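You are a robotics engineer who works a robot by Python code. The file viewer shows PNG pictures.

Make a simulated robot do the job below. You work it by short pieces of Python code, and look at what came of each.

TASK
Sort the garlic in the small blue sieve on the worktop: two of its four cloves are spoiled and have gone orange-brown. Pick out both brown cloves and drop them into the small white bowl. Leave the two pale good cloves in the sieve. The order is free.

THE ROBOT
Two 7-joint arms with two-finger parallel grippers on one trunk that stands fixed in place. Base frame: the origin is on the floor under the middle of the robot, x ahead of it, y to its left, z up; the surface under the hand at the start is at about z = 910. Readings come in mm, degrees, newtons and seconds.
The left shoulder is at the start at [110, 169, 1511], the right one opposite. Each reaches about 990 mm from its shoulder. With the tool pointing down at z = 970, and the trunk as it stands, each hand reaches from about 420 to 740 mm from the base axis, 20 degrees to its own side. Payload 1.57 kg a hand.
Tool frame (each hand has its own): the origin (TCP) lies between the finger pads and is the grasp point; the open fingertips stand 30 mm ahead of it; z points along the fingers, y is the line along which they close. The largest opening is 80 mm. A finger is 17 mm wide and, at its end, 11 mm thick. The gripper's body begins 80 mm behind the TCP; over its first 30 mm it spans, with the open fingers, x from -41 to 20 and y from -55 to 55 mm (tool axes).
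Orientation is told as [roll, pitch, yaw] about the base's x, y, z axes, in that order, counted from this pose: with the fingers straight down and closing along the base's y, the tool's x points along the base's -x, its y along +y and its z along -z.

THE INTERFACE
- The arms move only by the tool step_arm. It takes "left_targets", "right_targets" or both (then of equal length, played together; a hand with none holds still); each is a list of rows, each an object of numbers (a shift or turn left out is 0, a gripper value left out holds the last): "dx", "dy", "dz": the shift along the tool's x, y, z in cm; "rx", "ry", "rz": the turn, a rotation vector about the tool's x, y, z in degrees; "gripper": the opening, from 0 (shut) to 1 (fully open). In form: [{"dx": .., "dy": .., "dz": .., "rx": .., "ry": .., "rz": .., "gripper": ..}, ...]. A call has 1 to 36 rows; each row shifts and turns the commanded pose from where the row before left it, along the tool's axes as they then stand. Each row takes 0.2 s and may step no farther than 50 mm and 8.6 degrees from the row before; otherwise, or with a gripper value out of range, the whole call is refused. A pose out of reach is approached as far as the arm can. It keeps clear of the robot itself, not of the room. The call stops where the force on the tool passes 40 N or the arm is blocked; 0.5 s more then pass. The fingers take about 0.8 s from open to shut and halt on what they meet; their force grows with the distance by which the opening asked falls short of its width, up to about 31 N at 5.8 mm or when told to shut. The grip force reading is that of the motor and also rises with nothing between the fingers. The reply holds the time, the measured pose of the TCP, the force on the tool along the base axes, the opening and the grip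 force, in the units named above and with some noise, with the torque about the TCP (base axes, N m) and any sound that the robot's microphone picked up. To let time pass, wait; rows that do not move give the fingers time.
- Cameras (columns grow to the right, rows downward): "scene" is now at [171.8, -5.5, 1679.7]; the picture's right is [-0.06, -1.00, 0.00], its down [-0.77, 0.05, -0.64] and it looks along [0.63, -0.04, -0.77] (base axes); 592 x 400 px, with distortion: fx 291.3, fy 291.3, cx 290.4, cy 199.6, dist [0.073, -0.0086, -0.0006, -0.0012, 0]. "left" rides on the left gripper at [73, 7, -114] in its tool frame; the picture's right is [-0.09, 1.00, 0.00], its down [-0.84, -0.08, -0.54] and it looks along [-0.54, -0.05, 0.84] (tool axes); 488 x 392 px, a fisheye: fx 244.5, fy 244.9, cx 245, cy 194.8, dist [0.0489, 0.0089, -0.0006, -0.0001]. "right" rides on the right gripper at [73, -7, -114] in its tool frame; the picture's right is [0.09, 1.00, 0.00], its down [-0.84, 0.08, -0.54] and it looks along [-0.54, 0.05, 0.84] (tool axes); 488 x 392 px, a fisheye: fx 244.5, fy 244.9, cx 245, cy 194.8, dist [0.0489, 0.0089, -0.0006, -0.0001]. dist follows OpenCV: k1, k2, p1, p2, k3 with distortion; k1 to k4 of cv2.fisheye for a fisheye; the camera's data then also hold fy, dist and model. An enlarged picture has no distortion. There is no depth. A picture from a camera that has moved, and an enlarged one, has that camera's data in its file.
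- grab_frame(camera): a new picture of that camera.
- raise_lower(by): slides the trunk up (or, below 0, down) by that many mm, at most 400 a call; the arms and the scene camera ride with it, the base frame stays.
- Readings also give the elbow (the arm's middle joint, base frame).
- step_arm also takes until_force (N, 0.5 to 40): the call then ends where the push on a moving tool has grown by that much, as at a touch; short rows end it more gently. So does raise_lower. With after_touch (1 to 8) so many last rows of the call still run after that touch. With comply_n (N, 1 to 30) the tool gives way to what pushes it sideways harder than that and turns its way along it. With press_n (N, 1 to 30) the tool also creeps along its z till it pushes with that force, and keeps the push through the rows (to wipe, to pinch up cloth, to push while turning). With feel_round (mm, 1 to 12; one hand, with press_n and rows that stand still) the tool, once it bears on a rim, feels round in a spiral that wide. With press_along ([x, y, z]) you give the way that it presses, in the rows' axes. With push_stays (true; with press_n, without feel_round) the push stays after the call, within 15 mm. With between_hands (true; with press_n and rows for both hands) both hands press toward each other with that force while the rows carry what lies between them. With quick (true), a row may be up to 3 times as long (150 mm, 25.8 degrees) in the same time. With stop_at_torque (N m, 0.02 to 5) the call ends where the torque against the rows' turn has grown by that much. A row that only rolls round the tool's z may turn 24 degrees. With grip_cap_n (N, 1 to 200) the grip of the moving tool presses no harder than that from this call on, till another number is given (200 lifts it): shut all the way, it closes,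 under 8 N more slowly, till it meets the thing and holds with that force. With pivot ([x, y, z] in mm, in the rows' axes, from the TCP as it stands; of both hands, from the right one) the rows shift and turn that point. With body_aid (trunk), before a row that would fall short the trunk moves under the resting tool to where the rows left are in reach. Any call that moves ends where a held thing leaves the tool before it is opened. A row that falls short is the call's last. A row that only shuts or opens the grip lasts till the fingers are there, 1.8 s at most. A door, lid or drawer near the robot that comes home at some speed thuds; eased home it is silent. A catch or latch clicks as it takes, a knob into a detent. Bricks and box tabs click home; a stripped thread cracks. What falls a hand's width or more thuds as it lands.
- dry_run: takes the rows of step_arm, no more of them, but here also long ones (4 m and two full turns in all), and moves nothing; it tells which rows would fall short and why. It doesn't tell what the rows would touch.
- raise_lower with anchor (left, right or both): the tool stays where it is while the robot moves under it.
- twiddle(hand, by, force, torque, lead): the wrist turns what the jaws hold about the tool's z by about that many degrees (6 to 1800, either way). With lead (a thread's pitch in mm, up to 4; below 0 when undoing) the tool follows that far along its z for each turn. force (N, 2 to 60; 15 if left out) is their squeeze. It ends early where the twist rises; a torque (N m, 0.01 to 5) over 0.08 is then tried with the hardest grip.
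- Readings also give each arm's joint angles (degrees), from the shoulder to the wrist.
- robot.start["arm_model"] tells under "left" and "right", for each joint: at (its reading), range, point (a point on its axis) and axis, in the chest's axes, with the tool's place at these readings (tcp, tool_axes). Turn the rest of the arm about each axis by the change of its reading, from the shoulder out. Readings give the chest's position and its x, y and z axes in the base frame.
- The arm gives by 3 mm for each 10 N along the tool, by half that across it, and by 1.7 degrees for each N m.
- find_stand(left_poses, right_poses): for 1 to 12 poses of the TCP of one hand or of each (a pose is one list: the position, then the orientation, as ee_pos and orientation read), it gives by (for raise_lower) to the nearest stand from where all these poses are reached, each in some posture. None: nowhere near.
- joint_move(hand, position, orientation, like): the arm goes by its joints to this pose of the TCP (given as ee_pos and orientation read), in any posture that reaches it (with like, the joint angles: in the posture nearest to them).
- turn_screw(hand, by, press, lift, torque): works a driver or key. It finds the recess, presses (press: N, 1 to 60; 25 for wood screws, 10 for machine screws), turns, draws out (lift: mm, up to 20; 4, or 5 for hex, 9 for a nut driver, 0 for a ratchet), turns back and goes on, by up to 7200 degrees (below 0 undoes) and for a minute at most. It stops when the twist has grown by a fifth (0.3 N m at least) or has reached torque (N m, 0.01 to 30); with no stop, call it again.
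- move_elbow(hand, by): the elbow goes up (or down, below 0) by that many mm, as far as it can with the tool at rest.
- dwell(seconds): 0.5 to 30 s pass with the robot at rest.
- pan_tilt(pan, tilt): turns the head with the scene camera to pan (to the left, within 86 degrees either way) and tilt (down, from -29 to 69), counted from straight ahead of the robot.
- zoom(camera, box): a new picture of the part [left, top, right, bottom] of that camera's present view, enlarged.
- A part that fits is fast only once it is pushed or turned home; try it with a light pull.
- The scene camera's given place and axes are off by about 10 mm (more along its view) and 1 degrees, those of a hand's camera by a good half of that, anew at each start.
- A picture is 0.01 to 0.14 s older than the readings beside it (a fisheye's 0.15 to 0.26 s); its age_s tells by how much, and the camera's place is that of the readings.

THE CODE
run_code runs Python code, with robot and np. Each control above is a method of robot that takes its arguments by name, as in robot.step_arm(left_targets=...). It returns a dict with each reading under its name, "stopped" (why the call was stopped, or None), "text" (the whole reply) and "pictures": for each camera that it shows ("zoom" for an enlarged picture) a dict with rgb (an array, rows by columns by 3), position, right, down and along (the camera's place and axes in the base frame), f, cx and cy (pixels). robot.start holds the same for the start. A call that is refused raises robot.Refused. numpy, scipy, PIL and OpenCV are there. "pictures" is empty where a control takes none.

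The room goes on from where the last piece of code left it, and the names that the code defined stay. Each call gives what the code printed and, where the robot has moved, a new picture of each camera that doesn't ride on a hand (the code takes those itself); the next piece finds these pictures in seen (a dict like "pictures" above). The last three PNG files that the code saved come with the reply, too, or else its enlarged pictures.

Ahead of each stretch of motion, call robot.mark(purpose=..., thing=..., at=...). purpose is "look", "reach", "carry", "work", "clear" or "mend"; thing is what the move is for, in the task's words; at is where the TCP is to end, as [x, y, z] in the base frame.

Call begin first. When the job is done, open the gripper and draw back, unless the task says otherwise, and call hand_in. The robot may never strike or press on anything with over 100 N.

Request:
begin()

```text
The code runs in /workdir/runs/start0.
time_s: 0.0
left_ee_pos: [657.2, 274.9, 1258.4]
left_orientation: [0.0, 0.2, 0.1]
left_wrist_force: [0.5, 0.5, -0.4]
left_moment: [-0.03, -0.02, -0.02]
left_width: 79.9
left_grip_force: 0.2
left_joint angles: [53.0, 36.9, -26.0, 4.3, 18.7, -39.7, 6.5]
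left_elbow: [462.7, 300.2, 1475.4]
right_ee_pos: [666.9, -259.4, 1247.5]
right_orientation: [0.0, -0.1, 0.0]
right_wrist_force: [-0.4, -0.2, -0.3]
right_moment: [-0.03, -0.02, -0.01]
right_width: 79.9
right_grip_force: 0.0
right_joint angles: [49.1, 35.9, -25.1, 4.6, 15.5, -39.7, 7.4]
right_elbow: [472.4, -281.9, 1462.5]
trunk travel left (down, up): [-824.0, 66.0]
chest position: [3.9, 0.2, 1425.8]
chest axes: [[1.0, -0.0002, -0.0034], [0.0002, 1.0, 0.0], [0.0034, 0.0, 1.0]]
head pan, tilt: [-3.6, 50.3]
at 0 s; pictures: scene
```

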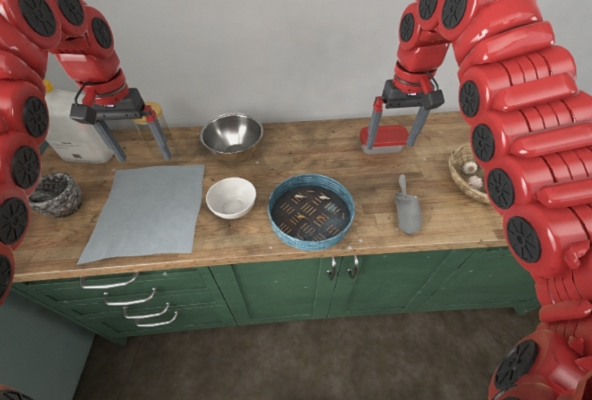

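```python
from PIL import Image
import cv2
print(robot.start.keys())
p=robot.start['pictures']['scene']
print({k:v for k,v in p.items() if k!='rgb'})
z=robot.zoom(camera='scene',box=[260,165,365,255])
z1=z['pictures']['zoom']
print({k:v for k,v in z1.items() if k!='rgb'}, z1['rgb'].shape)
Image.fromarray(z1['rgb']).save('z1.png')
z=robot.zoom(camera='scene',box=[190,150,370,270])
z2=z['pictures']['zoom']
Image.fromarray(z2['rgb']).save('z2.png')
print(robot.start['arm_model'])
```

```text
dict_keys(['stopped', 'text', 'time_s', 'left_ee_pos', 'left_orientation', 'left_wrist_force', 'left_moment', 'left_width', 'left_grip_force', 'left_joint angles', 'left_elbow', 'right_ee_pos', 'right_orientation', 'right_wrist_force', 'right_moment', 'right_width', 'right_grip_force', 'right_joint angles', 'right_elbow', 'trunk travel left (down, up)', 'chest position', 'chest axes', 'head pan, tilt', 'pictures', 'arm_model'])
{'position': array([ 171.8,   -5.5, 1679.7]), 'right': array([-6.37e-02, -9.98e-01,  3.00e-04]), 'down': array([-0.7702,  0.049 , -0.6359]), 'along': array([ 0.6346, -0.0407, -0.7717]), 'f': 291.3, 'cx': 290.4, 'cy': 199.6, 'fy': 291.3, 'dist': array([ 0.073 , -0.0086, -0.0006, -0.0012,  0.    ]), 'model': 'radial', 'age_s': 0.111}
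{'position': array([ 171.8,   -5.5, 1679.7]), 'right': array([-6.37e-02, -9.98e-01,  3.00e-04]), 'down': array([-0.7702,  0.049 , -0.6359]), 'along': array([ 0.6346, -0.0407, -0.7717]), 'f': 1293.4, 'cx': 198.4, 'cy': 153.5, 'age_s': 0.111} (399, 592, 3)
{'left': {'at': [52.98, 36.94, -26.02, 4.33, 18.72, -39.67, 6.53], 'range': [[-141.0, 141.0], [-24.0, 37.0], [-36.0, 36.0], [-17.0, 37.0], [-164.0, 164.0], [-39.0, 39.0], [-172.0, 172.0]], 'point': [[104.9, 169.3, 85.9], [159.5, 241.1, -60.9], [241.1, 307.5, -21.8], [457.8, 296.6, 53.1], [507.6, 290.9, 81.3], [647.9, 274.8, 53.6], [648.2, 274.8, -6.4]], 'axis': [[-0.0034, 0.0, 1.0], [2.3953, -1.8063, 0.008], [-0.4342, -0.5675, 1.868], [0.194, -3.8351, -1.12], [-0.8661, 0.0993, -0.49], [-0.3414, -2.9805, -0.0005], [-0.0055, 0.0005, 1.0]], 'slides': [False, False, False, False, False, False, False], 'tcp': [649.1, 274.7, -161.4], 'tool_axes': [[-1.0, 0.0, -0.0055], [0.0, 1.0, -0.0005], [0.0055, -0.0005, -1.0]]}, 'right': {'at': [49.13, 35.9, -25.08, 4.65, 15.52, -39.69, 7.4], 'range': [[-141.0, 141.0], [-24.0, 37.0], [-36.0, 36.0], [-17.0, 37.0], [-164.0, 164.0], [-39.0, 39.0], [-172.0, 172.0]], 'point': [[104.9, -169.4, 85.9], [163.3, -236.3, -63.5], [250.0, -299.4, -29.9], [467.4, -283.7, 41.7], [517.1, -277.2, 70.0], [657.2, -259.1, 42.4], [657.5, -259.0, -17.6]], 'axis': [[0.0034, 0.0, -1.0], [-2.2686, -1.963, -0.0078], [0.4042, -0.4596, -1.904], [-0.0259, -3.8895, 0.9334], [0.8638, 0.1121, 0.4911], [0.3857, -2.9751, 0.0009], [0.0059, 0.0005, -1.0]], 'slides': [False, False, False, False, False, False, False], 'tcp': [658.4, -259.0, -172.6], 'tool_axes': [[-1.0, 0.0002, -0.0059], [0.0002, 1.0, 0.0005], [0.0059, 0.0005, -1.0]]}}
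at 0 s; pictures: z1.png, z2.png
```

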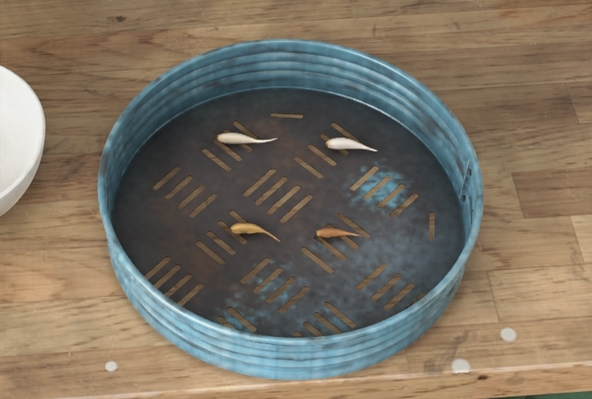

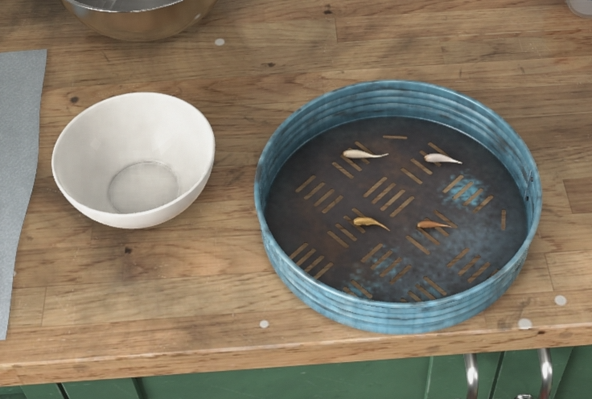

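```python
def ray(p,u,v):
    if 'dist' in p and p.get('model') is not None:
        K=np.array([[p['f'],0,p['cx']],[0,p.get('fy',p['f']),p['cy']],[0,0,1.]])
        pt=np.array([[[u,v]]],float)
        if p['model']=='radial':
            x,y=cv2.undistortPoints(pt,K,np.array(p['dist']))[0,0]
        else:
            x,y=cv2.fisheye.undistortPoints(pt,K,np.array(p['dist']).reshape(4,1))[0,0]
    else:
        x=(u-p['cx'])/p['f']; y=(v-p['cy'])/p['f']
    d=np.array(p['along'])+x*np.array(p['right'])+y*np.array(p['down'])
    return np.array(p['position']),d/np.linalg.norm(d)
def onz(p,u,v,z):
    o,d=ray(p,u,v); return o+d*(z-o[2])/d[2]
for n,(u,v) in dict(b1=(246,229),b1tail=(279,240),b2=(330,233),b2tail=(361,235),w1=(233,138),w2=(340,144)).items():
    print(n,onz(z1,u,v,918).round(1))
for n,(u,v) in dict(l=(98,185),r=(483,190),far=(290,41),near=(290,342)).items():
    print(n,onz(z1,u,v,960).round(1))
for n,(u,v) in dict(far=(290,88),near=(290,380)).items():
    print(n,onz(z1,u,v,912).round(1))
z=robot.zoom(camera='scene',box=[285,185,340,230]); z3=z['pictures']['zoom']
Image.fromarray(z3['rgb']).save('z3.png')
L=robot.grab_frame(camera='left')['pictures']['left']; R=robot.grab_frame(camera='right')['pictures']['right']
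print({k:v for k,v in L.items() if k!='rgb'})
Image.fromarray(L['rgb']).resize((976,784),Image.LANCZOS).save('L.png');Image.fromarray(R['rgb']).resize((976,784),Image.LANCZOS).save('R.png')
```

```text
b1 [724.9 -75.7 918. ]
b1tail [713.6 -98.7 918. ]
b2 [ 717.4 -136.3  918. ]
b2tail [ 714.2 -158.5  918. ]
w1 [811.9 -73.3 918. ]
w2 [ 800.7 -154.8  918. ]
l [739.3  29.2 960. ]
r [ 717.6 -241.5  960. ]
far [ 872.1 -121.7  960. ]
near [603.  -92.3 960. ]
far [ 866.4 -123.7  912. ]
near [602.3 -94.9 912. ]
{'position': array([ 585.9,  281.1, 1372.6]), 'right': array([ 0.0923,  0.9957, -0.0014]), 'down': array([ 0.8382, -0.0769,  0.54  ]), 'along': array([ 0.5375, -0.051 , -0.8417]), 'f': 244.5, 'cx': 245.0, 'cy': 194.8, 'fy': 244.9, 'dist': array([ 0.0489,  0.0089, -0.0006, -0.0001]), 'model': 'fisheye', 'age_s': 0.193}
at 0 s; pictures: z3.png, L.png, R.png
```

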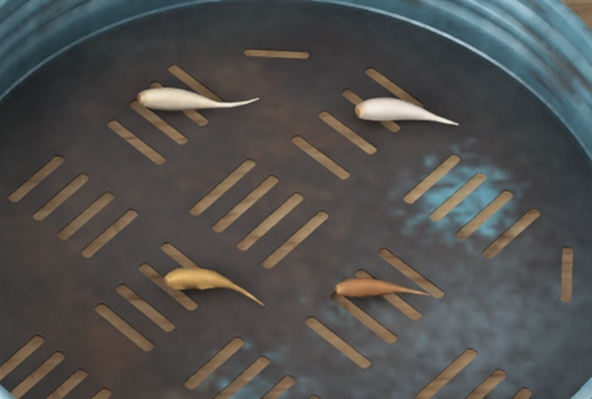

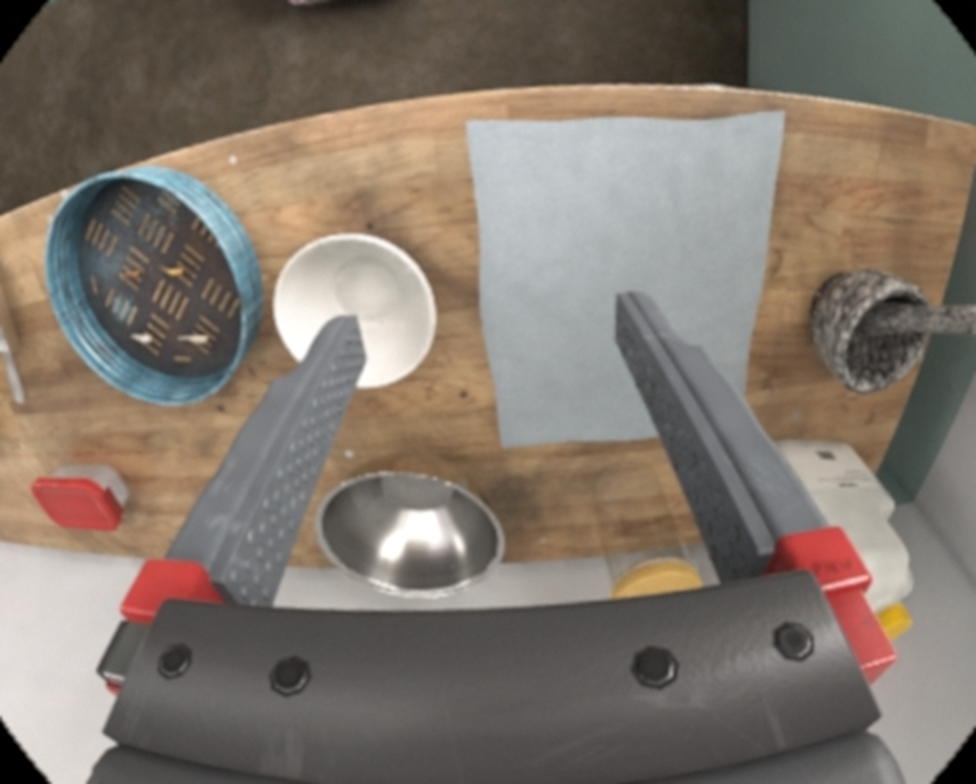

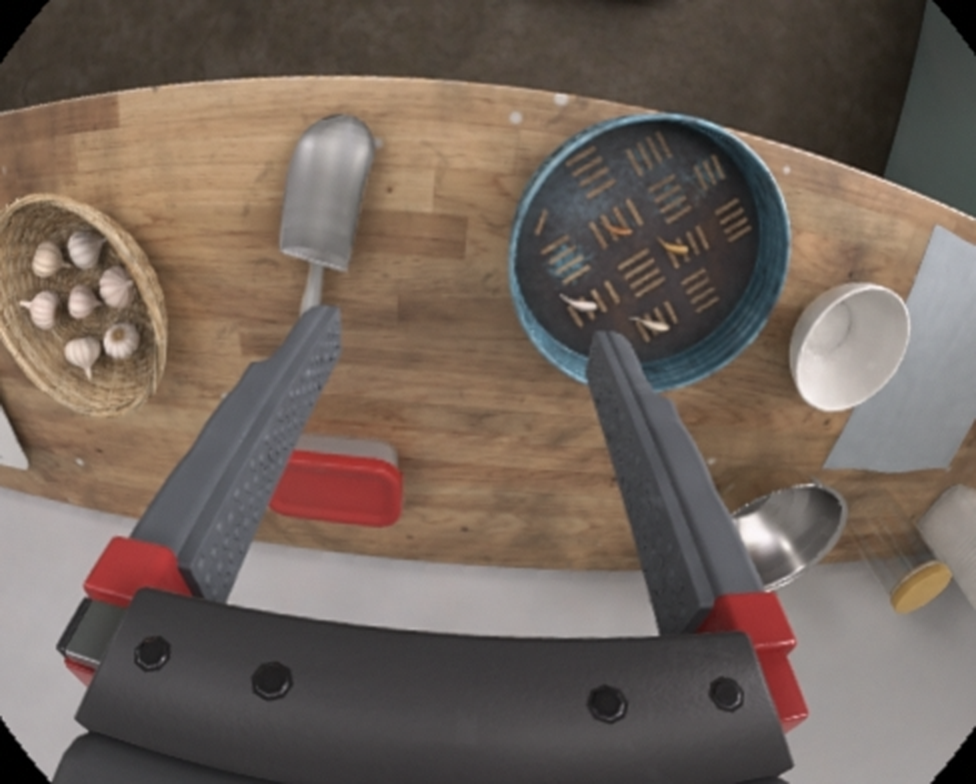

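```python
zr=robot.zoom(camera='right',box=[270,85,370,185])['pictures']['zoom']
Image.fromarray(zr['rgb']).save('zr.png')
zl=robot.zoom(camera='left',box=[40,100,130,190])['pictures']['zoom']
Image.fromarray(zl['rgb']).save('zl.png')
zlb=robot.zoom(camera='left',box=[125,105,235,205])['pictures']['zoom']
Image.fromarray(zlb['rgb']).save('zlb.png')
for q in (zr,zl,zlb): print({k:v for k,v in q.items() if k!='rgb'},q['rgb'].shape)
```

```text
{'position': array([ 594.8, -265.4, 1361.1]), 'right': array([-9.110e-02,  9.959e-01,  7.000e-04]), 'down': array([0.8373, 0.0762, 0.5414]), 'along': array([ 0.5391,  0.0499, -0.8408]), 'f': 1004.0, 'cx': -103.3, 'cy': 523.1, 'age_s': 0.17} (488, 488, 3)
{'position': array([ 585.9,  281.1, 1372.6]), 'right': array([ 0.0923,  0.9957, -0.0014]), 'down': array([ 0.8382, -0.0769,  0.54  ]), 'along': array([ 0.5375, -0.051 , -0.8417]), 'f': 803.4, 'cx': 891.3, 'cy': 457.9, 'age_s': 0.193} (488, 488, 3)
{'position': array([ 585.9,  281.1, 1372.6]), 'right': array([ 0.0923,  0.9957, -0.0014]), 'down': array([ 0.8382, -0.0769,  0.54  ]), 'along': array([ 0.5375, -0.051 , -0.8417]), 'f': 959.1, 'cx': 527.1, 'cy': 419.4, 'age_s': 0.193} (488, 488, 3)
at 0 s; pictures: zr.png, zl.png, zlb.png
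```

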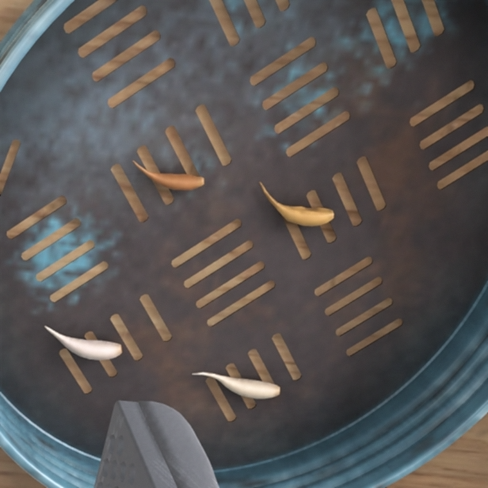

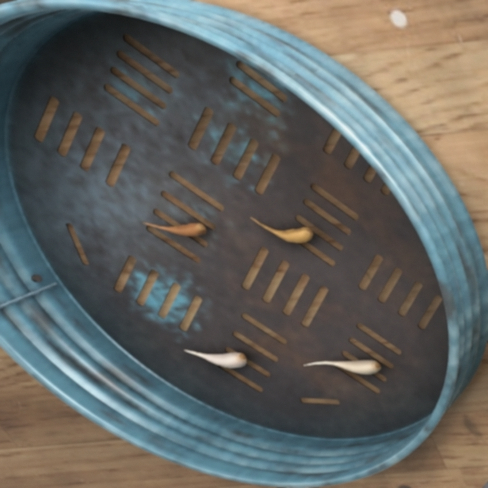

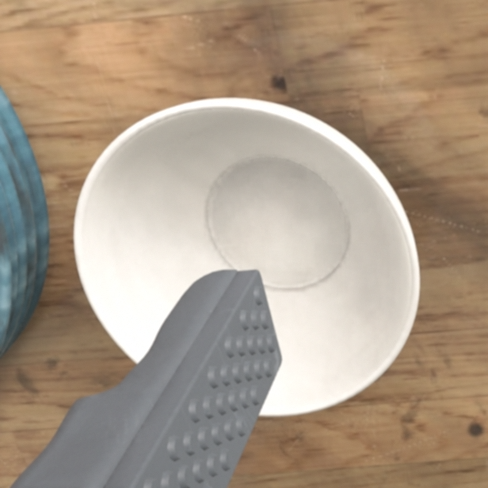

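```python
def tri(obs):
    A=np.zeros((3,3));b=np.zeros(3);rs=[]
    for p,u,v in obs:
        o,d=ray(p,u,v);M=np.eye(3)-np.outer(d,d);A+=M;b+=M@o;rs.append((o,M))
    X=np.linalg.solve(A,b)
    return X,[np.linalg.norm(M@(X-o)) for o,M in rs]
pts=dict(
 b1head=[(z3,165,280),(zr,334,215),(zl,313,235)],
 b1tail=[(z3,263,305),(zr,261,183),(zl,252,218)],
 b2head=[(z3,335,289),(zr,204,182),(zl,206,229)],
 b2tail=[(z3,429,294),(zr,134,161),(zl,146,224)],
 w1head=[(z3,138,98),(zr,280,391),(zl,381,367)],
 w1tail=[(z3,259,99),(zr,193,375),(zl,304,365)],
 w2head=[(z3,355,109),(zr,122,350),(zl,246,359)],
 w2tail=[(z3,458,125),(zr,45,326),(zl,185,351)],
)
for k,o in pts.items():
    X,e=tri(o); X2,e2=tri(o[1:]); print(k,X.round(1),np.round(e,1),X2.round(1),np.round(e2,1))
# bowl
from scipy.optimize import least_squares
def fitcirc(obs,x0):
    def res(x):
        return [np.linalg.norm(onz(p,u,v,x[2])[:2]-x[:2])-x[3] for p,u,v in obs]
    r=least_squares(res,x0);return r.x.round(1),np.round(r.fun,1)
obs=[(z2,52,163),(z2,140,93),(z2,215,148),(z2,128,214),(z2,75,113),(z2,195,107),(z2,190,191),(z2,75,199),
     (zlb,75,235),(zlb,225,98),(zlb,420,280),(zlb,280,415),(zlb,120,135),(zlb,350,140),(zlb,380,376),(zlb,115,340)]
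print(fitcirc(obs,[760,130,970,70]))
print(onz(z2,142,188,915),onz(zlb,278,223,915))
obs=[(z1,98,185),(z1,483,190),(z1,290,40),(z1,290,345),(z1,160,80),(z1,420,80),(z1,150,295),(z1,430,295),
     (R,255,130),(R,330,57),(R,395,120),(R,335,195),(L,23,133),(L,70,84),(L,131,150),(L,85,202)]
print(fitcirc(obs,[735,-110,960,130]))
```

```text
b1head [702.2 -62.5 928. ] [13.1  5.1 10.7] [698.7 -62.7 917.1] [3. 3.]
b1tail [691.9 -96.3 923.7] [13.3  4.5 11.9] [688.2 -96.7 912.1] [4. 4.]
b2head [ 693.8 -122.   928.1] [13.6  5.  11.4] [ 690.1 -122.8  916.1] [3.1 3.1]
b2tail [ 688.  -154.   929.3] [14.2  4.9 12.1] [ 684.1 -154.9  916.5] [3.1 3.1]
w1head [786.3 -60.2 927.4] [14.3  5.7 10.9] [783.6 -61.1 916.5] [3.2 3.2]
w1tail [ 779.9 -105.1  930.8] [14.4  5.3 11.7] [ 777.1 -106.4  919.6] [3.8 3.8]
w2head [ 772.5 -140.3  929.8] [15.3  6.3 11.4] [ 769.6 -142.   917.4] [2.8 2.8]
w2tail [ 764.8 -177.7  927.4] [14.9  5.8 11.6] [ 762.  -179.8  914.7] [2.9 2.9]
(array([ 747.7,  143.3, 1005.6,   72.9]), array([ -6.4,   7.6,   8.1,  -7.4,   4.8,  11.7,   0.5, -11.2,  -5.9,
         8.9,   4.7, -12.8,   2.5,  12. ,  -4.1, -12.9]))
[783.04926387 144.32420159 915.        ] [750.24927124 139.83770217 915.        ]
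(array([ 719.6, -102. ,  965.1,  135.1]), array([ -3.2,   2.8,  14.7, -12.8,   5.2,  15.4,  -9.5, -11.1,  -0.2,
         5. ,  -6. , -15. ,  -0.6,  19.7,  17.7, -22.1]))
at 0 s; pictures: none, as the robot has not moved
```

```python
zrb=robot.zoom(camera='right',box=[385,130,465,215])['pictures']['zoom']
Image.fromarray(zrb['rgb']).save('zrb.png')
for yaw in (80,):
    ps=[[697,-75,942,0,0,yaw],[689,-135,942,0,0,yaw],[697,-75,1040,0,0,yaw],[750,140,1040,0,0,yaw],[750,140,975,0,0,yaw]]
    print(robot.find_stand(right_poses=ps)['text'])
    for q in ps: print(q,robot.find_stand(right_poses=[q])['text'])
for yaw in (-100,80):
    ps=[[697,-75,942,0,0,yaw],[689,-135,942,0,0,yaw],[697,-75,1040,0,0,yaw],[750,140,1040,0,0,yaw],[750,140,975,0,0,yaw]]
    print(robot.find_stand(left_poses=ps)['text'])
```

```text
by: None
[697, -75, 942, 0, 0, 80] by: -200.0
[689, -135, 942, 0, 0, 80] by: -200.0
[697, -75, 1040, 0, 0, 80] by: -100.0
[750, 140, 1040, 0, 0, 80] by: None
[750, 140, 975, 0, 0, 80] by: None
by: None
by: None
at 0 s; pictures: scene, zrb.png
```

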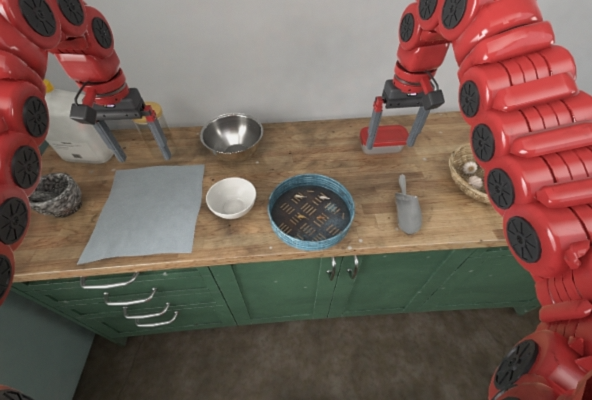

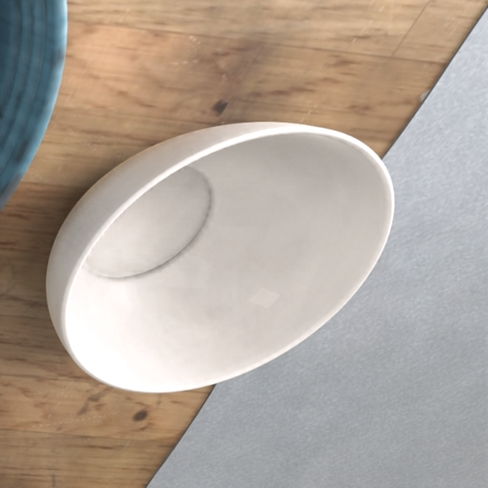

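```python
obs=[(zlb,75,235),(zlb,225,98),(zlb,420,280),(zlb,280,415),(zlb,120,135),(zlb,350,140),(zlb,380,376),(zlb,115,340),
     (zrb,60,325),(zrb,150,393),(zrb,395,200),(zrb,300,125),(zrb,310,335),(zrb,160,178)]
print(fitcirc(obs,[750,140,980,75]))
print(tri([(zlb,279,83),(zrb,220,106)]), onz(z2,128,251,910))
for yaw in (-100,80):
    ps=[[697,-75,942,0,0,yaw],[689,-135,942,0,0,yaw],[697,-75,1040,0,0,yaw],[689,-135,1040,0,0,yaw],[750,140,1040,0,0,yaw],[750,140,975,0,0,yaw]]
    for q in ps: print('L',q,robot.find_stand(left_poses=[q])['text'])
for q in [[740,125,1040,0,0,80],[740,125,1000,0,0,80],[745,135,1000,5,-5,80],[745,135,1000,10,-10,80],[745,135,1050,10,-10,80]]:
    print('R',q,robot.find_stand(right_poses=[q])['text'])
```

```text
(array([755.1, 140.1, 974.6,  76.3]), array([ 1.3,  4.9, -0.3, -4.9,  3.4,  5.4, -3.4, -1.3,  4.3,  5.5, -4.3,
       -6.2,  1.4, -5.7]))
(array([690.62794657, 153.1172169 , 905.32726862]), [np.float64(5.048810513193138), np.float64(5.048810513193261)]) [710.3414147  154.17159098 910.        ]
L [697, -75, 942, 0, 0, -100] by: None
L [689, -135, 942, 0, 0, -100] by: None
L [697, -75, 1040, 0, 0, -100] by: None
L [689, -135, 1040, 0, 0, -100] by: None
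L [750, 140, 1040, 0, 0, -100] by: None
L [750, 140, 975, 0, 0, -100] by: None
L [697, -75, 942, 0, 0, 80] by: None
L [689, -135, 942, 0, 0, 80] by: None
L [697, -75, 1040, 0, 0, 80] by: None
L [689, -135, 1040, 0, 0, 80] by: None
L [750, 140, 1040, 0, 0, 80] by: None
L [750, 140, 975, 0, 0, 80] by: None
R [740, 125, 1040, 0, 0, 80] by: None
R [740, 125, 1000, 0, 0, 80] by: None
R [745, 135, 1000, 5, -5, 80] by: None
R [745, 135, 1000, 10, -10, 80] by: None
R [745, 135, 1050, 10, -10, 80] by: None
at 0 s; pictures: scene
```

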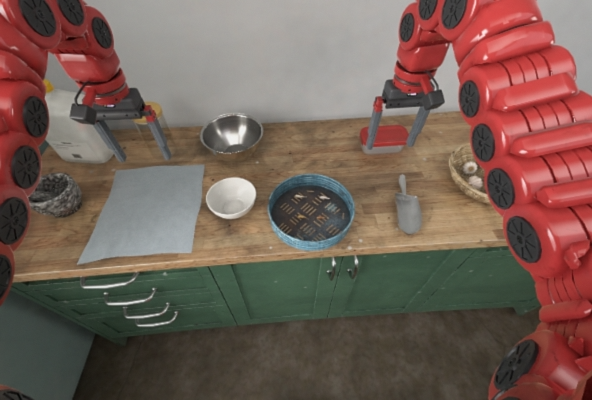

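```python
from scipy.spatial.transform import Rotation as Rot, Slerp
R0=np.diag([-1.,1,-1])
def Rof(o): return Rot.from_euler('xyz',o,degrees=True).as_matrix()@R0
def oof(Rm): return Rot.from_matrix(Rm@R0.T).as_euler('xyz',degrees=True)
def lean(yaw,tilt,az):
    a=np.radians(az)
    return Rot.from_rotvec(np.radians(tilt)*np.array([np.sin(a),-np.cos(a),0])).as_matrix()@Rof([0,0,yaw])
def pose_tip(tip,Rm): return [float(x) for x in np.r_[np.array(tip)-30*Rm[:,2],oof(Rm)].round(1)]
base=[[697,-75,942,0,0,80],[689,-135,942,0,0,80],[697,-75,1020,0,0,80],[715,-70,942,0,0,80]]
print(robot.find_stand(right_poses=base)['text'])
for t in (20,25,30,35,40):
    Rm=lean(90,t,26)
    a=pose_tip([752,138,945],Rm); b=pose_tip([745,125,1005],Rm)
    print(t,a,robot.find_stand(right_poses=[a])['text'],robot.find_stand(right_poses=[b])['text'],robot.find_stand(right_poses=base+[a,b])['text'])
for x in (700,710,720,730,740):
    print(x,[robot.find_stand(right_poses=[[x,-72,z,0,0,80]])['text'] for z in (942,)])
```

```text
by: -200.0
20 [742.8, 133.5, 973.2, -18.1, -8.6, 91.4] by: -200.0 by: -200.0 by: -200.0
25 [740.6, 132.4, 972.2, -22.7, -10.7, 92.2] by: -300.0 by: -200.0 by: -200.0
30 [738.5, 131.4, 971.0, -27.4, -12.7, 93.1] by: -200.0 by: -100.0 by: -200.0
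35 [736.5, 130.5, 969.6, -32.2, -14.6, 94.2] by: -200.0 by: -100.0 by: -200.0
40 [734.7, 129.5, 968.0, -37.0, -16.4, 95.5] by: -100.0 by: -100.0 by: -200.0
700 ['by: -200.0']
710 ['by: -300.0']
720 ['by: -200.0']
730 ['by: None']
740 ['by: None']
at 0 s; pictures: scene
```

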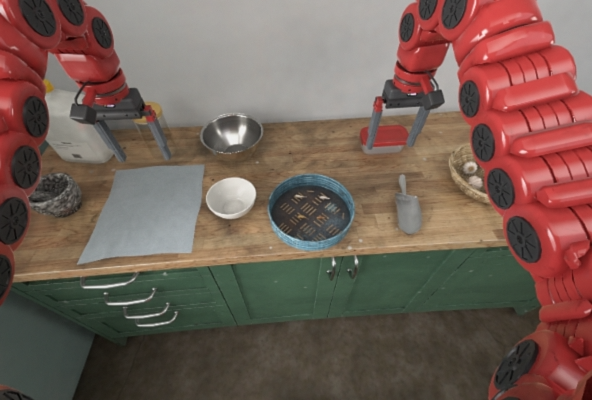

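```python
robot.mark(purpose='reach',thing='first brown clove in the blue sieve',at=[689,-133,943])
r=robot.raise_lower(by=-200)
print(r['text'])
def rows_for(p0,R0_,poses,grips=None):
    rows=[];p=np.array(p0,float);Rc=R0_
    for i,(q,Rq) in enumerate(poses):
        d=Rc.T@(np.array(q)-p)/10
        rv=np.degrees(Rot.from_matrix(Rc.T@Rq).as_rotvec())
        row=dict(dx=d[0],dy=d[1],dz=d[2],rx=rv[0],ry=rv[1],rz=rv[2])
        row={k:float(v) for k,v in row.items()}
        if grips is not None and grips[i] is not None: row['gripper']=float(grips[i])
        rows.append(row);p=np.array(q,float);Rc=Rq
    return rows
from math import comb
def bez(P,t):
    n=len(P)-1
    return sum(comb(n,i)*(1-t)**(n-i)*t**i*np.array(P[i],float) for i in range(n+1))
def path(P,Ra,Rb,n,ease=0.6):
    sl=Slerp([0,1],Rot.from_matrix([Ra,Rb]))
    ts=np.linspace(0,1,400);pp=np.array([bez(P,t) for t in ts])
    s=np.r_[0,np.cumsum(np.linalg.norm(np.diff(pp,axis=0),axis=1))];s/=s[-1]
    out=[]
    for i in range(1,n+1):
        u=i/n;u=(1-ease)*u+ease*(3*u*u-2*u**3);u=min(u,1)
        out.append((bez(P,np.interp(u,s,ts)),sl(u).as_matrix()))
    return out
p0=np.array(r['right_ee_pos']);Rc=Rof(r['right_orientation'])
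ps=path([p0,[682,-170,1050],[689,-135,1030],[689,-135,995]],Rc,Rof([0,0,82]),13)
rows=rows_for(p0,Rc,ps,[0.45]*13)
print(robot.dry_run(right_targets=rows)['text'])
R2=robot.grab_frame(camera='right')['pictures']['right']
Image.fromarray(R2['rgb']).resize((976,784),Image.LANCZOS).save('R.png')
```

```text
time_s: 3.1
left_ee_pos: [657.0, 274.8, 1058.7]
left_orientation: [0.0, 0.2, 0.1]
left_wrist_force: [0.3, 0.1, -0.4]
left_moment: [-0.06, 0.03, 0.03]
left_width: 79.9
left_grip_force: 0.0
left_joint angles: [52.6, 36.9, -25.8, 4.3, 18.6, -39.7, 6.5]
left_elbow: [465.6, 295.7, 1276.9]
right_ee_pos: [665.5, -259.4, 1047.9]
right_orientation: [0.0, 0.0, 0.0]
right_wrist_force: [-0.2, -0.7, 0.5]
right_moment: [0.03, -0.01, -0.03]
right_width: 79.9
right_grip_force: 0.0
right_joint angles: [49.0, 36.0, -25.0, 4.5, 15.7, -39.6, 7.4]
right_elbow: [471.9, -285.9, 1265.8]
trunk travel left (down, up): [-624.0, 266.0]
chest position: [4.5, -0.5, 1225.2]
chest axes: [[1.0, 0.0, -0.0033], [0.0, 1.0, 0.0], [0.0033, 0.0, 1.0]]
head pan, tilt: [-3.6, 50.3]
every row is in reach
at 3 s; pictures: scene, R.png
```

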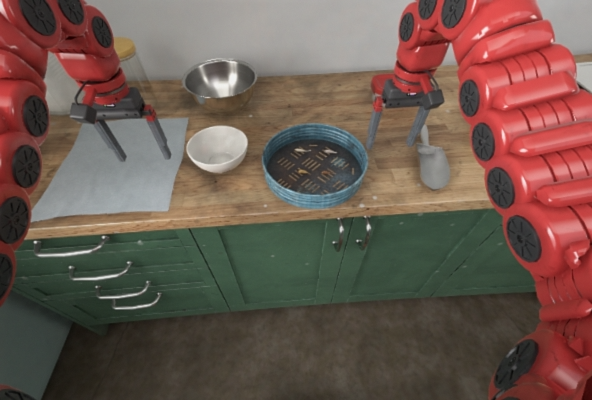

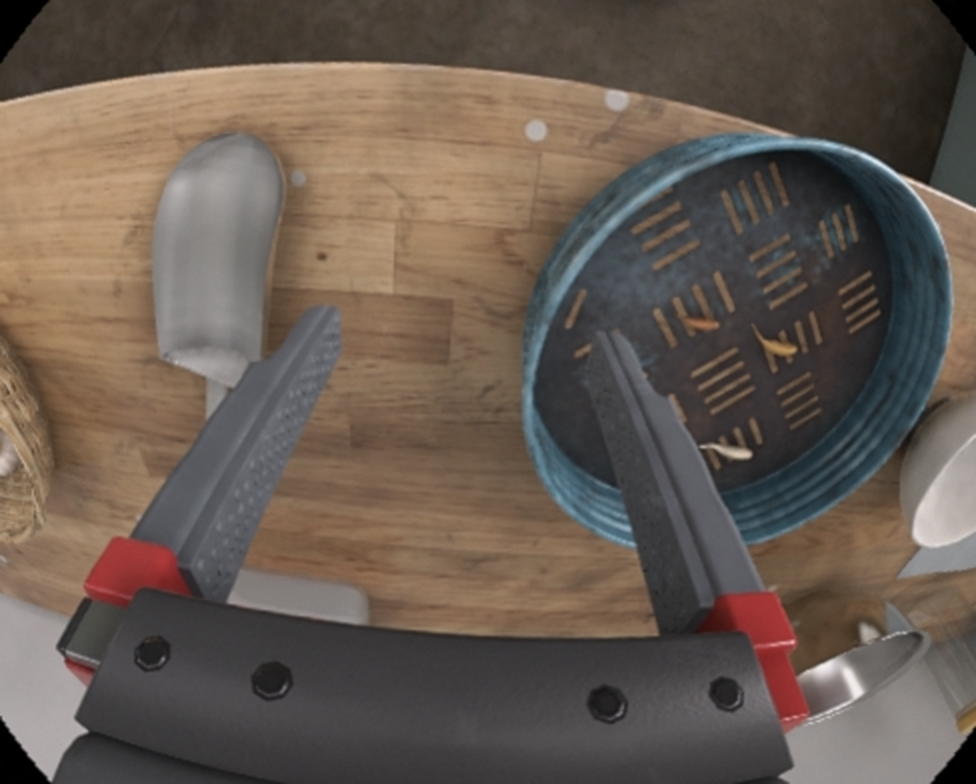

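```python
zr2=robot.zoom(camera='right',box=[325,135,415,205])['pictures']['zoom']
Image.fromarray(zr2['rgb']).resize((zr2['rgb'].shape[1]*2,zr2['rgb'].shape[0]*2),Image.LANCZOS).save('zr.png')
zs2=robot.zoom(camera='scene',box=[285,142,350,190])['pictures']['zoom']
Image.fromarray(zs2['rgb']).save('zs.png')
print(zr2['rgb'].shape,zs2['rgb'].shape)
```

```text
(488, 488, 3) (399, 592, 3)
at 3 s; pictures: zr.png, zs.png
```

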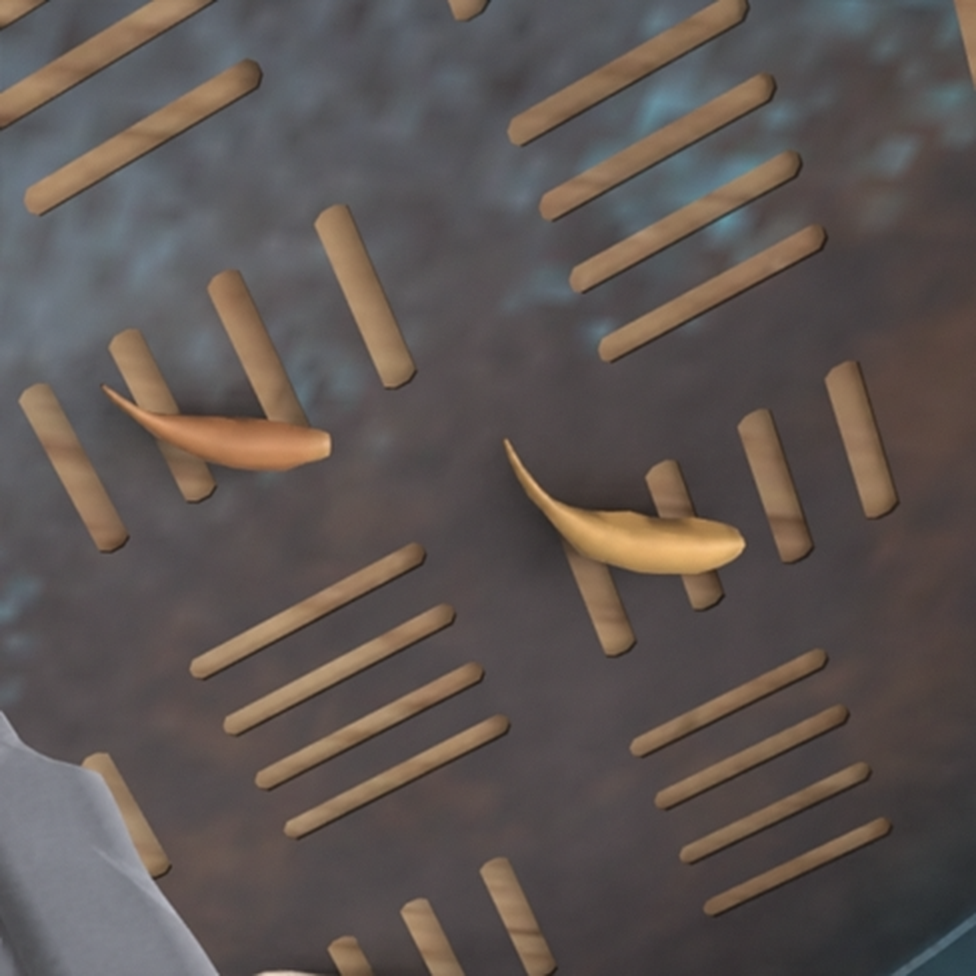

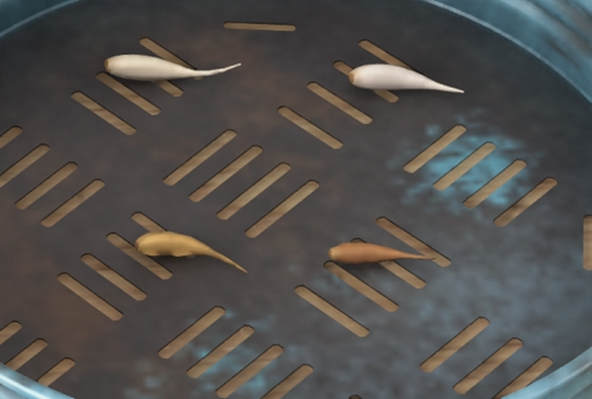

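```python
o2=dict(b1head=(745,544),b1tail=(506,439),b2head=(329,445),b2tail=(103,386))
for k,(u,v) in o2.items():
    print(k,onz(zr2,u/2,v/2,917).round(1),tri([pts[k][1],(zr2,u/2,v/2)]))
for k,(u,v) in dict(b2a=(265,420),b2b=(265,471),b2c=(190,433),b1a=(665,517),b1b=(665,574),b1c=(590,535)).items():
    print(k,onz(zr2,u/2,v/2,917).round(1))
```

```text
b1head [702.6 -60.4 917. ] (array([700.55631331, -64.45218058, 921.72663309]), [np.float64(0.08976265447406802), np.float64(0.08976265447407553)])
b1tail [690.5 -99.3 917. ] (array([692.02678869, -96.7752985 , 913.23558245]), [np.float64(0.06393080934906073), np.float64(0.06393080934882685)])
b2head [ 693.4 -122.3  917. ] (array([ 692.64311853, -123.48372599,  918.96661346]), [np.float64(0.014284338278796214), np.float64(0.014284338278935192)])
b2tail [ 688.  -154.7  917. ] (array([ 686.88682664, -155.61166594,  919.39613774]), [np.float64(0.21150338245707195), np.float64(0.21150338245714972)])
b2a [ 690.7 -132.   917. ]
b2b [ 697.9 -129.5  917. ]
b2c [ 693.4 -141.2  917. ]
b1a [699.6 -73.2 917. ]
b1b [708.  -69.2 917. ]
b1c [703.2 -82.1 917. ]
at 3 s; pictures: none, as the robot has not moved
```

```python
robot.mark(purpose='reach',thing='first brown clove in the blue sieve',at=[694,-133,943])
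Rg=Rof([0,0,89])
ps=path([p0,[684,-175,1052],[694,-133,1045],[694,-133,980]],Rc,Rg,14)
rows=rows_for(p0,Rc,ps,[0.4]*14)
d=robot.dry_run(right_targets=rows);print(d['text'])
def show(r):
    print({k:r[k] for k in ('stopped','time_s','right_ee_pos','right_orientation','right_wrist_force','right_width','right_grip_force','right_joint angles','left_ee_pos','chest position')})
    for l in r['text'].split('\n'):
        if 'sound' in l.lower() or 'heard' in l.lower(): print(l)
def big(p,name,s=2):
    Image.fromarray(p['rgb']).resize((p['rgb'].shape[1]*s,p['rgb'].shape[0]*s),Image.LANCZOS).save(name)
if 'every row' in d['text']:
    r=robot.step_arm(right_targets=rows);show(r)
    cp,cR=ps[-1]
    R3=robot.grab_frame(camera='right')['pictures']['right'];big(R3,'R.png')
    zr3=robot.zoom(camera='right',box=[185,95,295,205])['pictures']['zoom'];big(zr3,'zr.png')
```

```text
every row is in reach
{'stopped': None, 'time_s': 7.2, 'right_ee_pos': [693.1, -132.5, 980.7], 'right_orientation': [0.2, 0.2, 88.8], 'right_wrist_force': [-0.3, -0.7, 0.3], 'right_width': 32.3, 'right_grip_force': 0.0, 'right_joint angles': [31.7, 34.4, -23.3, 2.0, 9.8, -35.6, -71.8], 'left_ee_pos': [657.0, 274.4, 1059.2], 'chest position': [4.7, -0.2, 1225.2]}
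at 7 s; pictures: scene, R.png, zr.png
```

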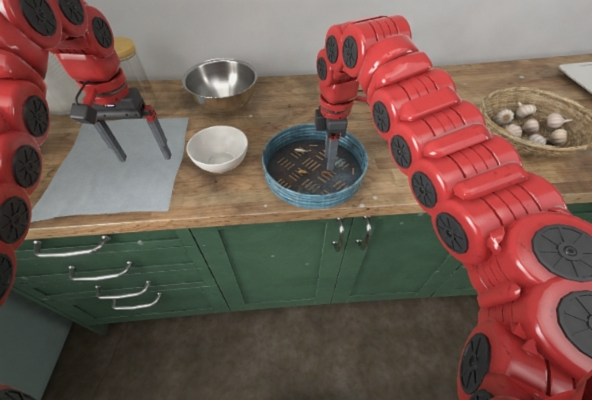

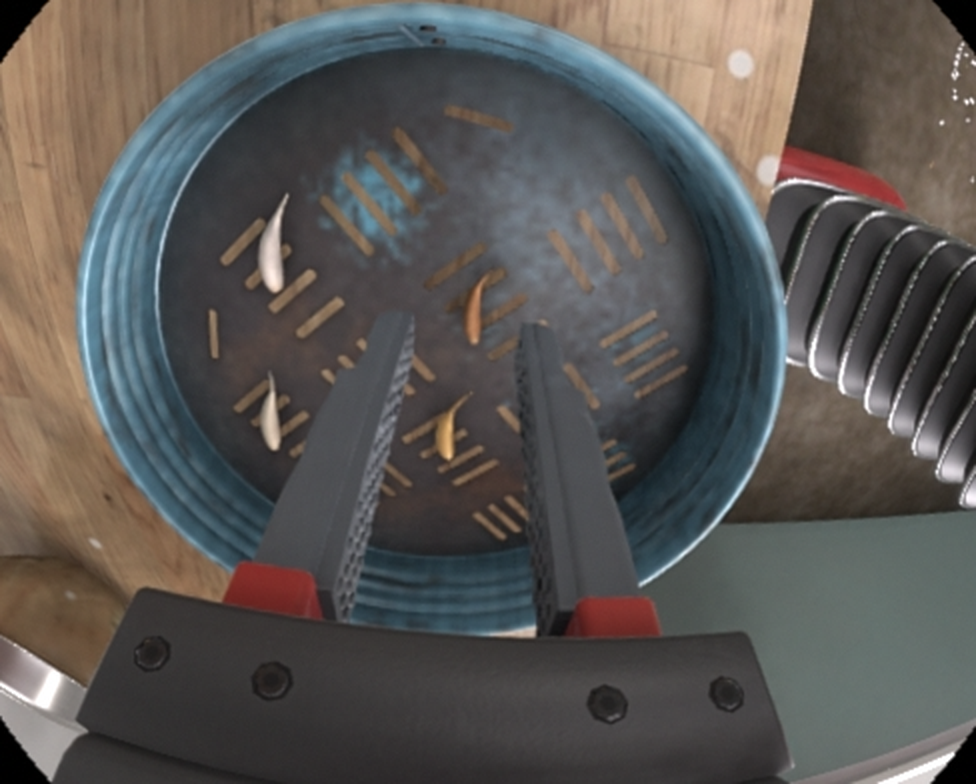

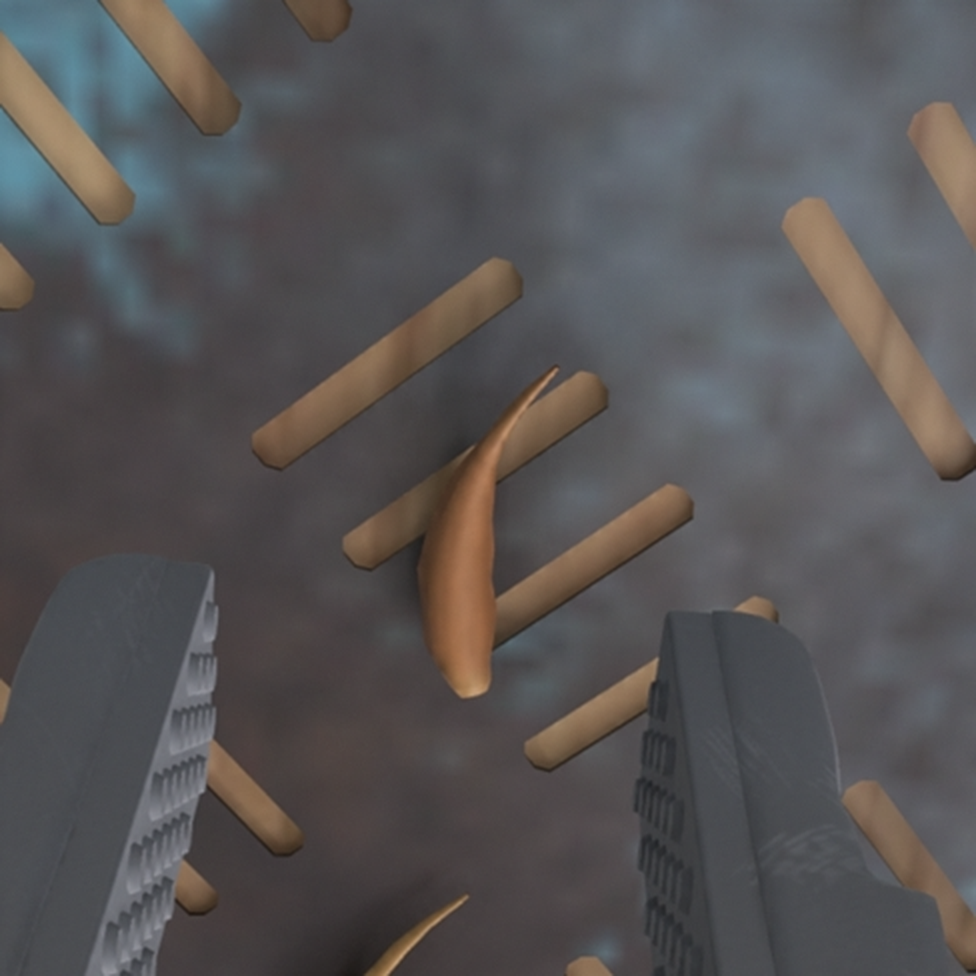

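```python
def proj(p,X):
    d=np.array(X)-p['position'];z=d@p['along']
    return np.array([p['cx']+p['f']*(d@p['right'])/z,p['cy']+p['f']*(d@p['down'])/z])
pm=np.array(r['right_ee_pos']);Rm=Rof(r['right_orientation'])
for x in (-8.5,0,4,8.5):
    print(x,[ (2*proj(zr3,pm+Rm@np.array([x,y,30]))).round() for y in (-16.1,16.1)])
c=dict(b2head=[(zr2,329,445),(zr3,472,690)],b2tail=[(zr2,103,386),(zr3,557,367)],
 s1a=[(zr2,35,386),(zr3,513,271)],s1b=[(zr2,114,549),(zr3,260,457)],
 s2a=[(zr2,124,332),(zr3,598,384)],s2b=[(zr2,201,499),(zr3,351,559)],
 s3a=[(zr2,224,272),(zr3,684,497)],s4a=[(zr2,332,207),(zr3,770,606)],s4b=[(zr2,400,386),(zr3,532,760)])
for k,o in c.items():
    X,e=tri([(p,u/2,v/2) for p,u,v in o]);print(k,X.round(1),np.round(e,1))
for k,(u,v) in dict(l=(421,580),r=(495,580),m=(458,580),h=(470,680),t=(472,490)).items(): print(k,onz(zr3,u/2,v/2,917).round(1))
zs3=robot.zoom(camera='scene',box=[295,142,360,190])['pictures']['zoom'];big(zs3,'zs.png')
```

```text
-8.5 [array([333., 759.]), array([729., 791.])]
0 [array([337., 664.]), array([744., 698.])]
4 [array([340., 618.]), array([752., 653.])]
8.5 [array([342., 564.]), array([761., 600.])]
b2head [ 698.7 -111.2  904.3] [3.2 3.2]
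b2tail [ 692.8 -145.3  903.4] [3. 3.]
s1a [ 697.5 -150.9  893.4] [2.6 2.6]
s1b [ 722.2 -130.9  893.4] [3.3 3.3]
s2a [ 688.2 -140.8  894.3] [2.8 2.8]
s2b [ 712.4 -121.2  895.1] [3.4 3.4]
s3a [ 678.2 -130.   895.2] [3. 3.]
s4a [ 667.9 -119.   896.3] [3. 3.]
s4b [ 691.6 -100.6  898.4] [3.6 3.6]
l [ 703.7 -125.5  917. ]
r [ 696.7 -125.9  917. ]
m [ 700.2 -125.7  917. ]
h [ 698.5 -115.3  917. ]
t [ 699.4 -134.7  917. ]
at 7 s; pictures: zs.png
```

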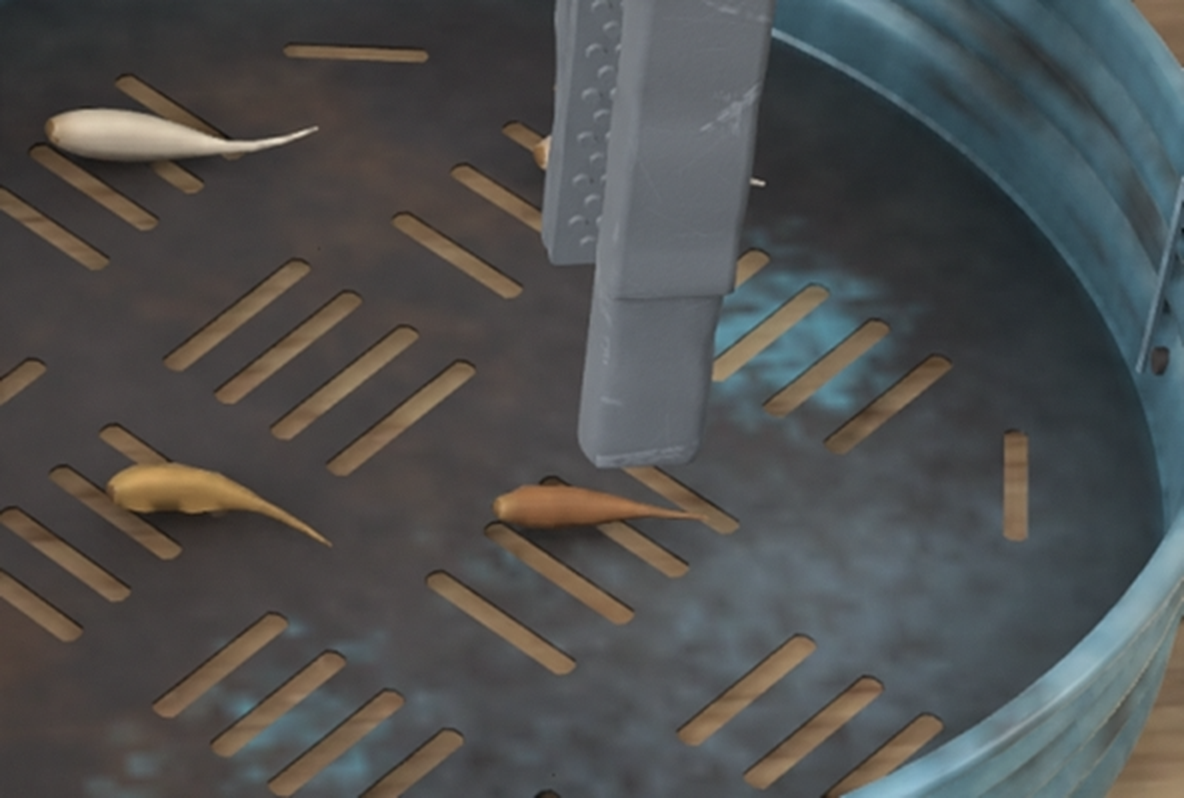

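```python
zr3w=robot.zoom(camera='right',box=[140,70,340,270])['pictures']['zoom']
def slots(p,name):
    im=p['rgb'].astype(float);im=cv2.GaussianBlur(im,(0,0),0.7)
    s=im[...,0]+0.5*im[...,1]-1.2*im[...,2]
    k=cv2.getStructuringElement(cv2.MORPH_ELLIPSE,(35,35))
    th=cv2.morphologyEx(s.astype(np.float32),cv2.MORPH_TOPHAT,k)
    m=((th>22)&(im[...,0]-im[...,2]>18)).astype(np.uint8)
    n,lab,st,ce=cv2.connectedComponentsWithStats(m)
    out=[];vis=p['rgb'].copy()
    for i in range(1,n):
        x,y,w,h,a=st[i]
        if a<60 or x==0 or y==0 or x+w>=m.shape[1] or y+h>=m.shape[0]: continue
        vv,uu=np.nonzero(lab==i)
        d=p['along'][None]+((uu-p['cx'])/p['f'])[:,None]*p['right']+((vv-p['cy'])/p['f'])[:,None]*p['down']
        X=p['position']+d*((912-p['position'][2])/d[:,2])[:,None]
        ev=np.sqrt(12*np.linalg.eigvalsh(np.cov(X[:,:2].T)))
        if 27<ev[1]<35 and 3<ev[0]<6.3:
            c=X.mean(0);uv=proj(p,c);out.append((uv,c));cv2.circle(vis,tuple(int(t) for t in uv.round()),3,(255,0,0),-1)
    return out,vis
S={};vs=[]
for n,p in dict(zr=zr,zr2=zr2,zr3w=zr3w,zs2=zs2,z3=z3).items():
    S[n],v=slots(p,n);vs.append(v);print(n,len(S[n]),[tuple(c[:2].round().astype(int).tolist()) for _,c in S[n]])
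Image.fromarray(np.hstack(vs[:3])).save('a.png');Image.fromarray(np.hstack(vs[3:])).save('b.png')
```

```text
zr 20 [(639, -174), (648, -166), (644, -102), (657, -158), (653, -94), (662, -87), (675, -123), (670, -78), (702, -153), (716, -192), (725, -184), (721, -114), (734, -175), (730, -106), (730, -47), (743, -167), (738, -98), (747, -90), (748, -31), (771, -61)]
zr2 13 [(657, -158), (652, -94), (662, -86), (675, -123), (670, -78), (702, -153), (721, -114), (730, -105), (730, -47), (738, -97), (747, -90), (757, -128), (748, -30)]
zr3w 10 [(732, -176), (741, -168), (637, -174), (751, -160), (645, -166), (654, -159), (663, -150), (708, -144), (775, -131), (650, -94)]
zs2 20 [(810, -67), (800, -139), (801, -57), (789, -128), (776, -168), (776, -88), (766, -177), (768, -96), (757, -186), (759, -105), (766, -35), (748, -195), (757, -44), (750, -113), (712, -135), (702, -123), (696, -78), (685, -160), (687, -86), (676, -169)]
z3 18 [(795, -141), (796, -59), (784, -129), (771, -170), (780, -20), (772, -90), (771, -29), (762, -178), (763, -98), (753, -187), (762, -38), (754, -106), (743, -196), (753, -46), (746, -115), (718, -57), (698, -125), (692, -80)]
at 7 s; pictures: a.png, b.png
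```

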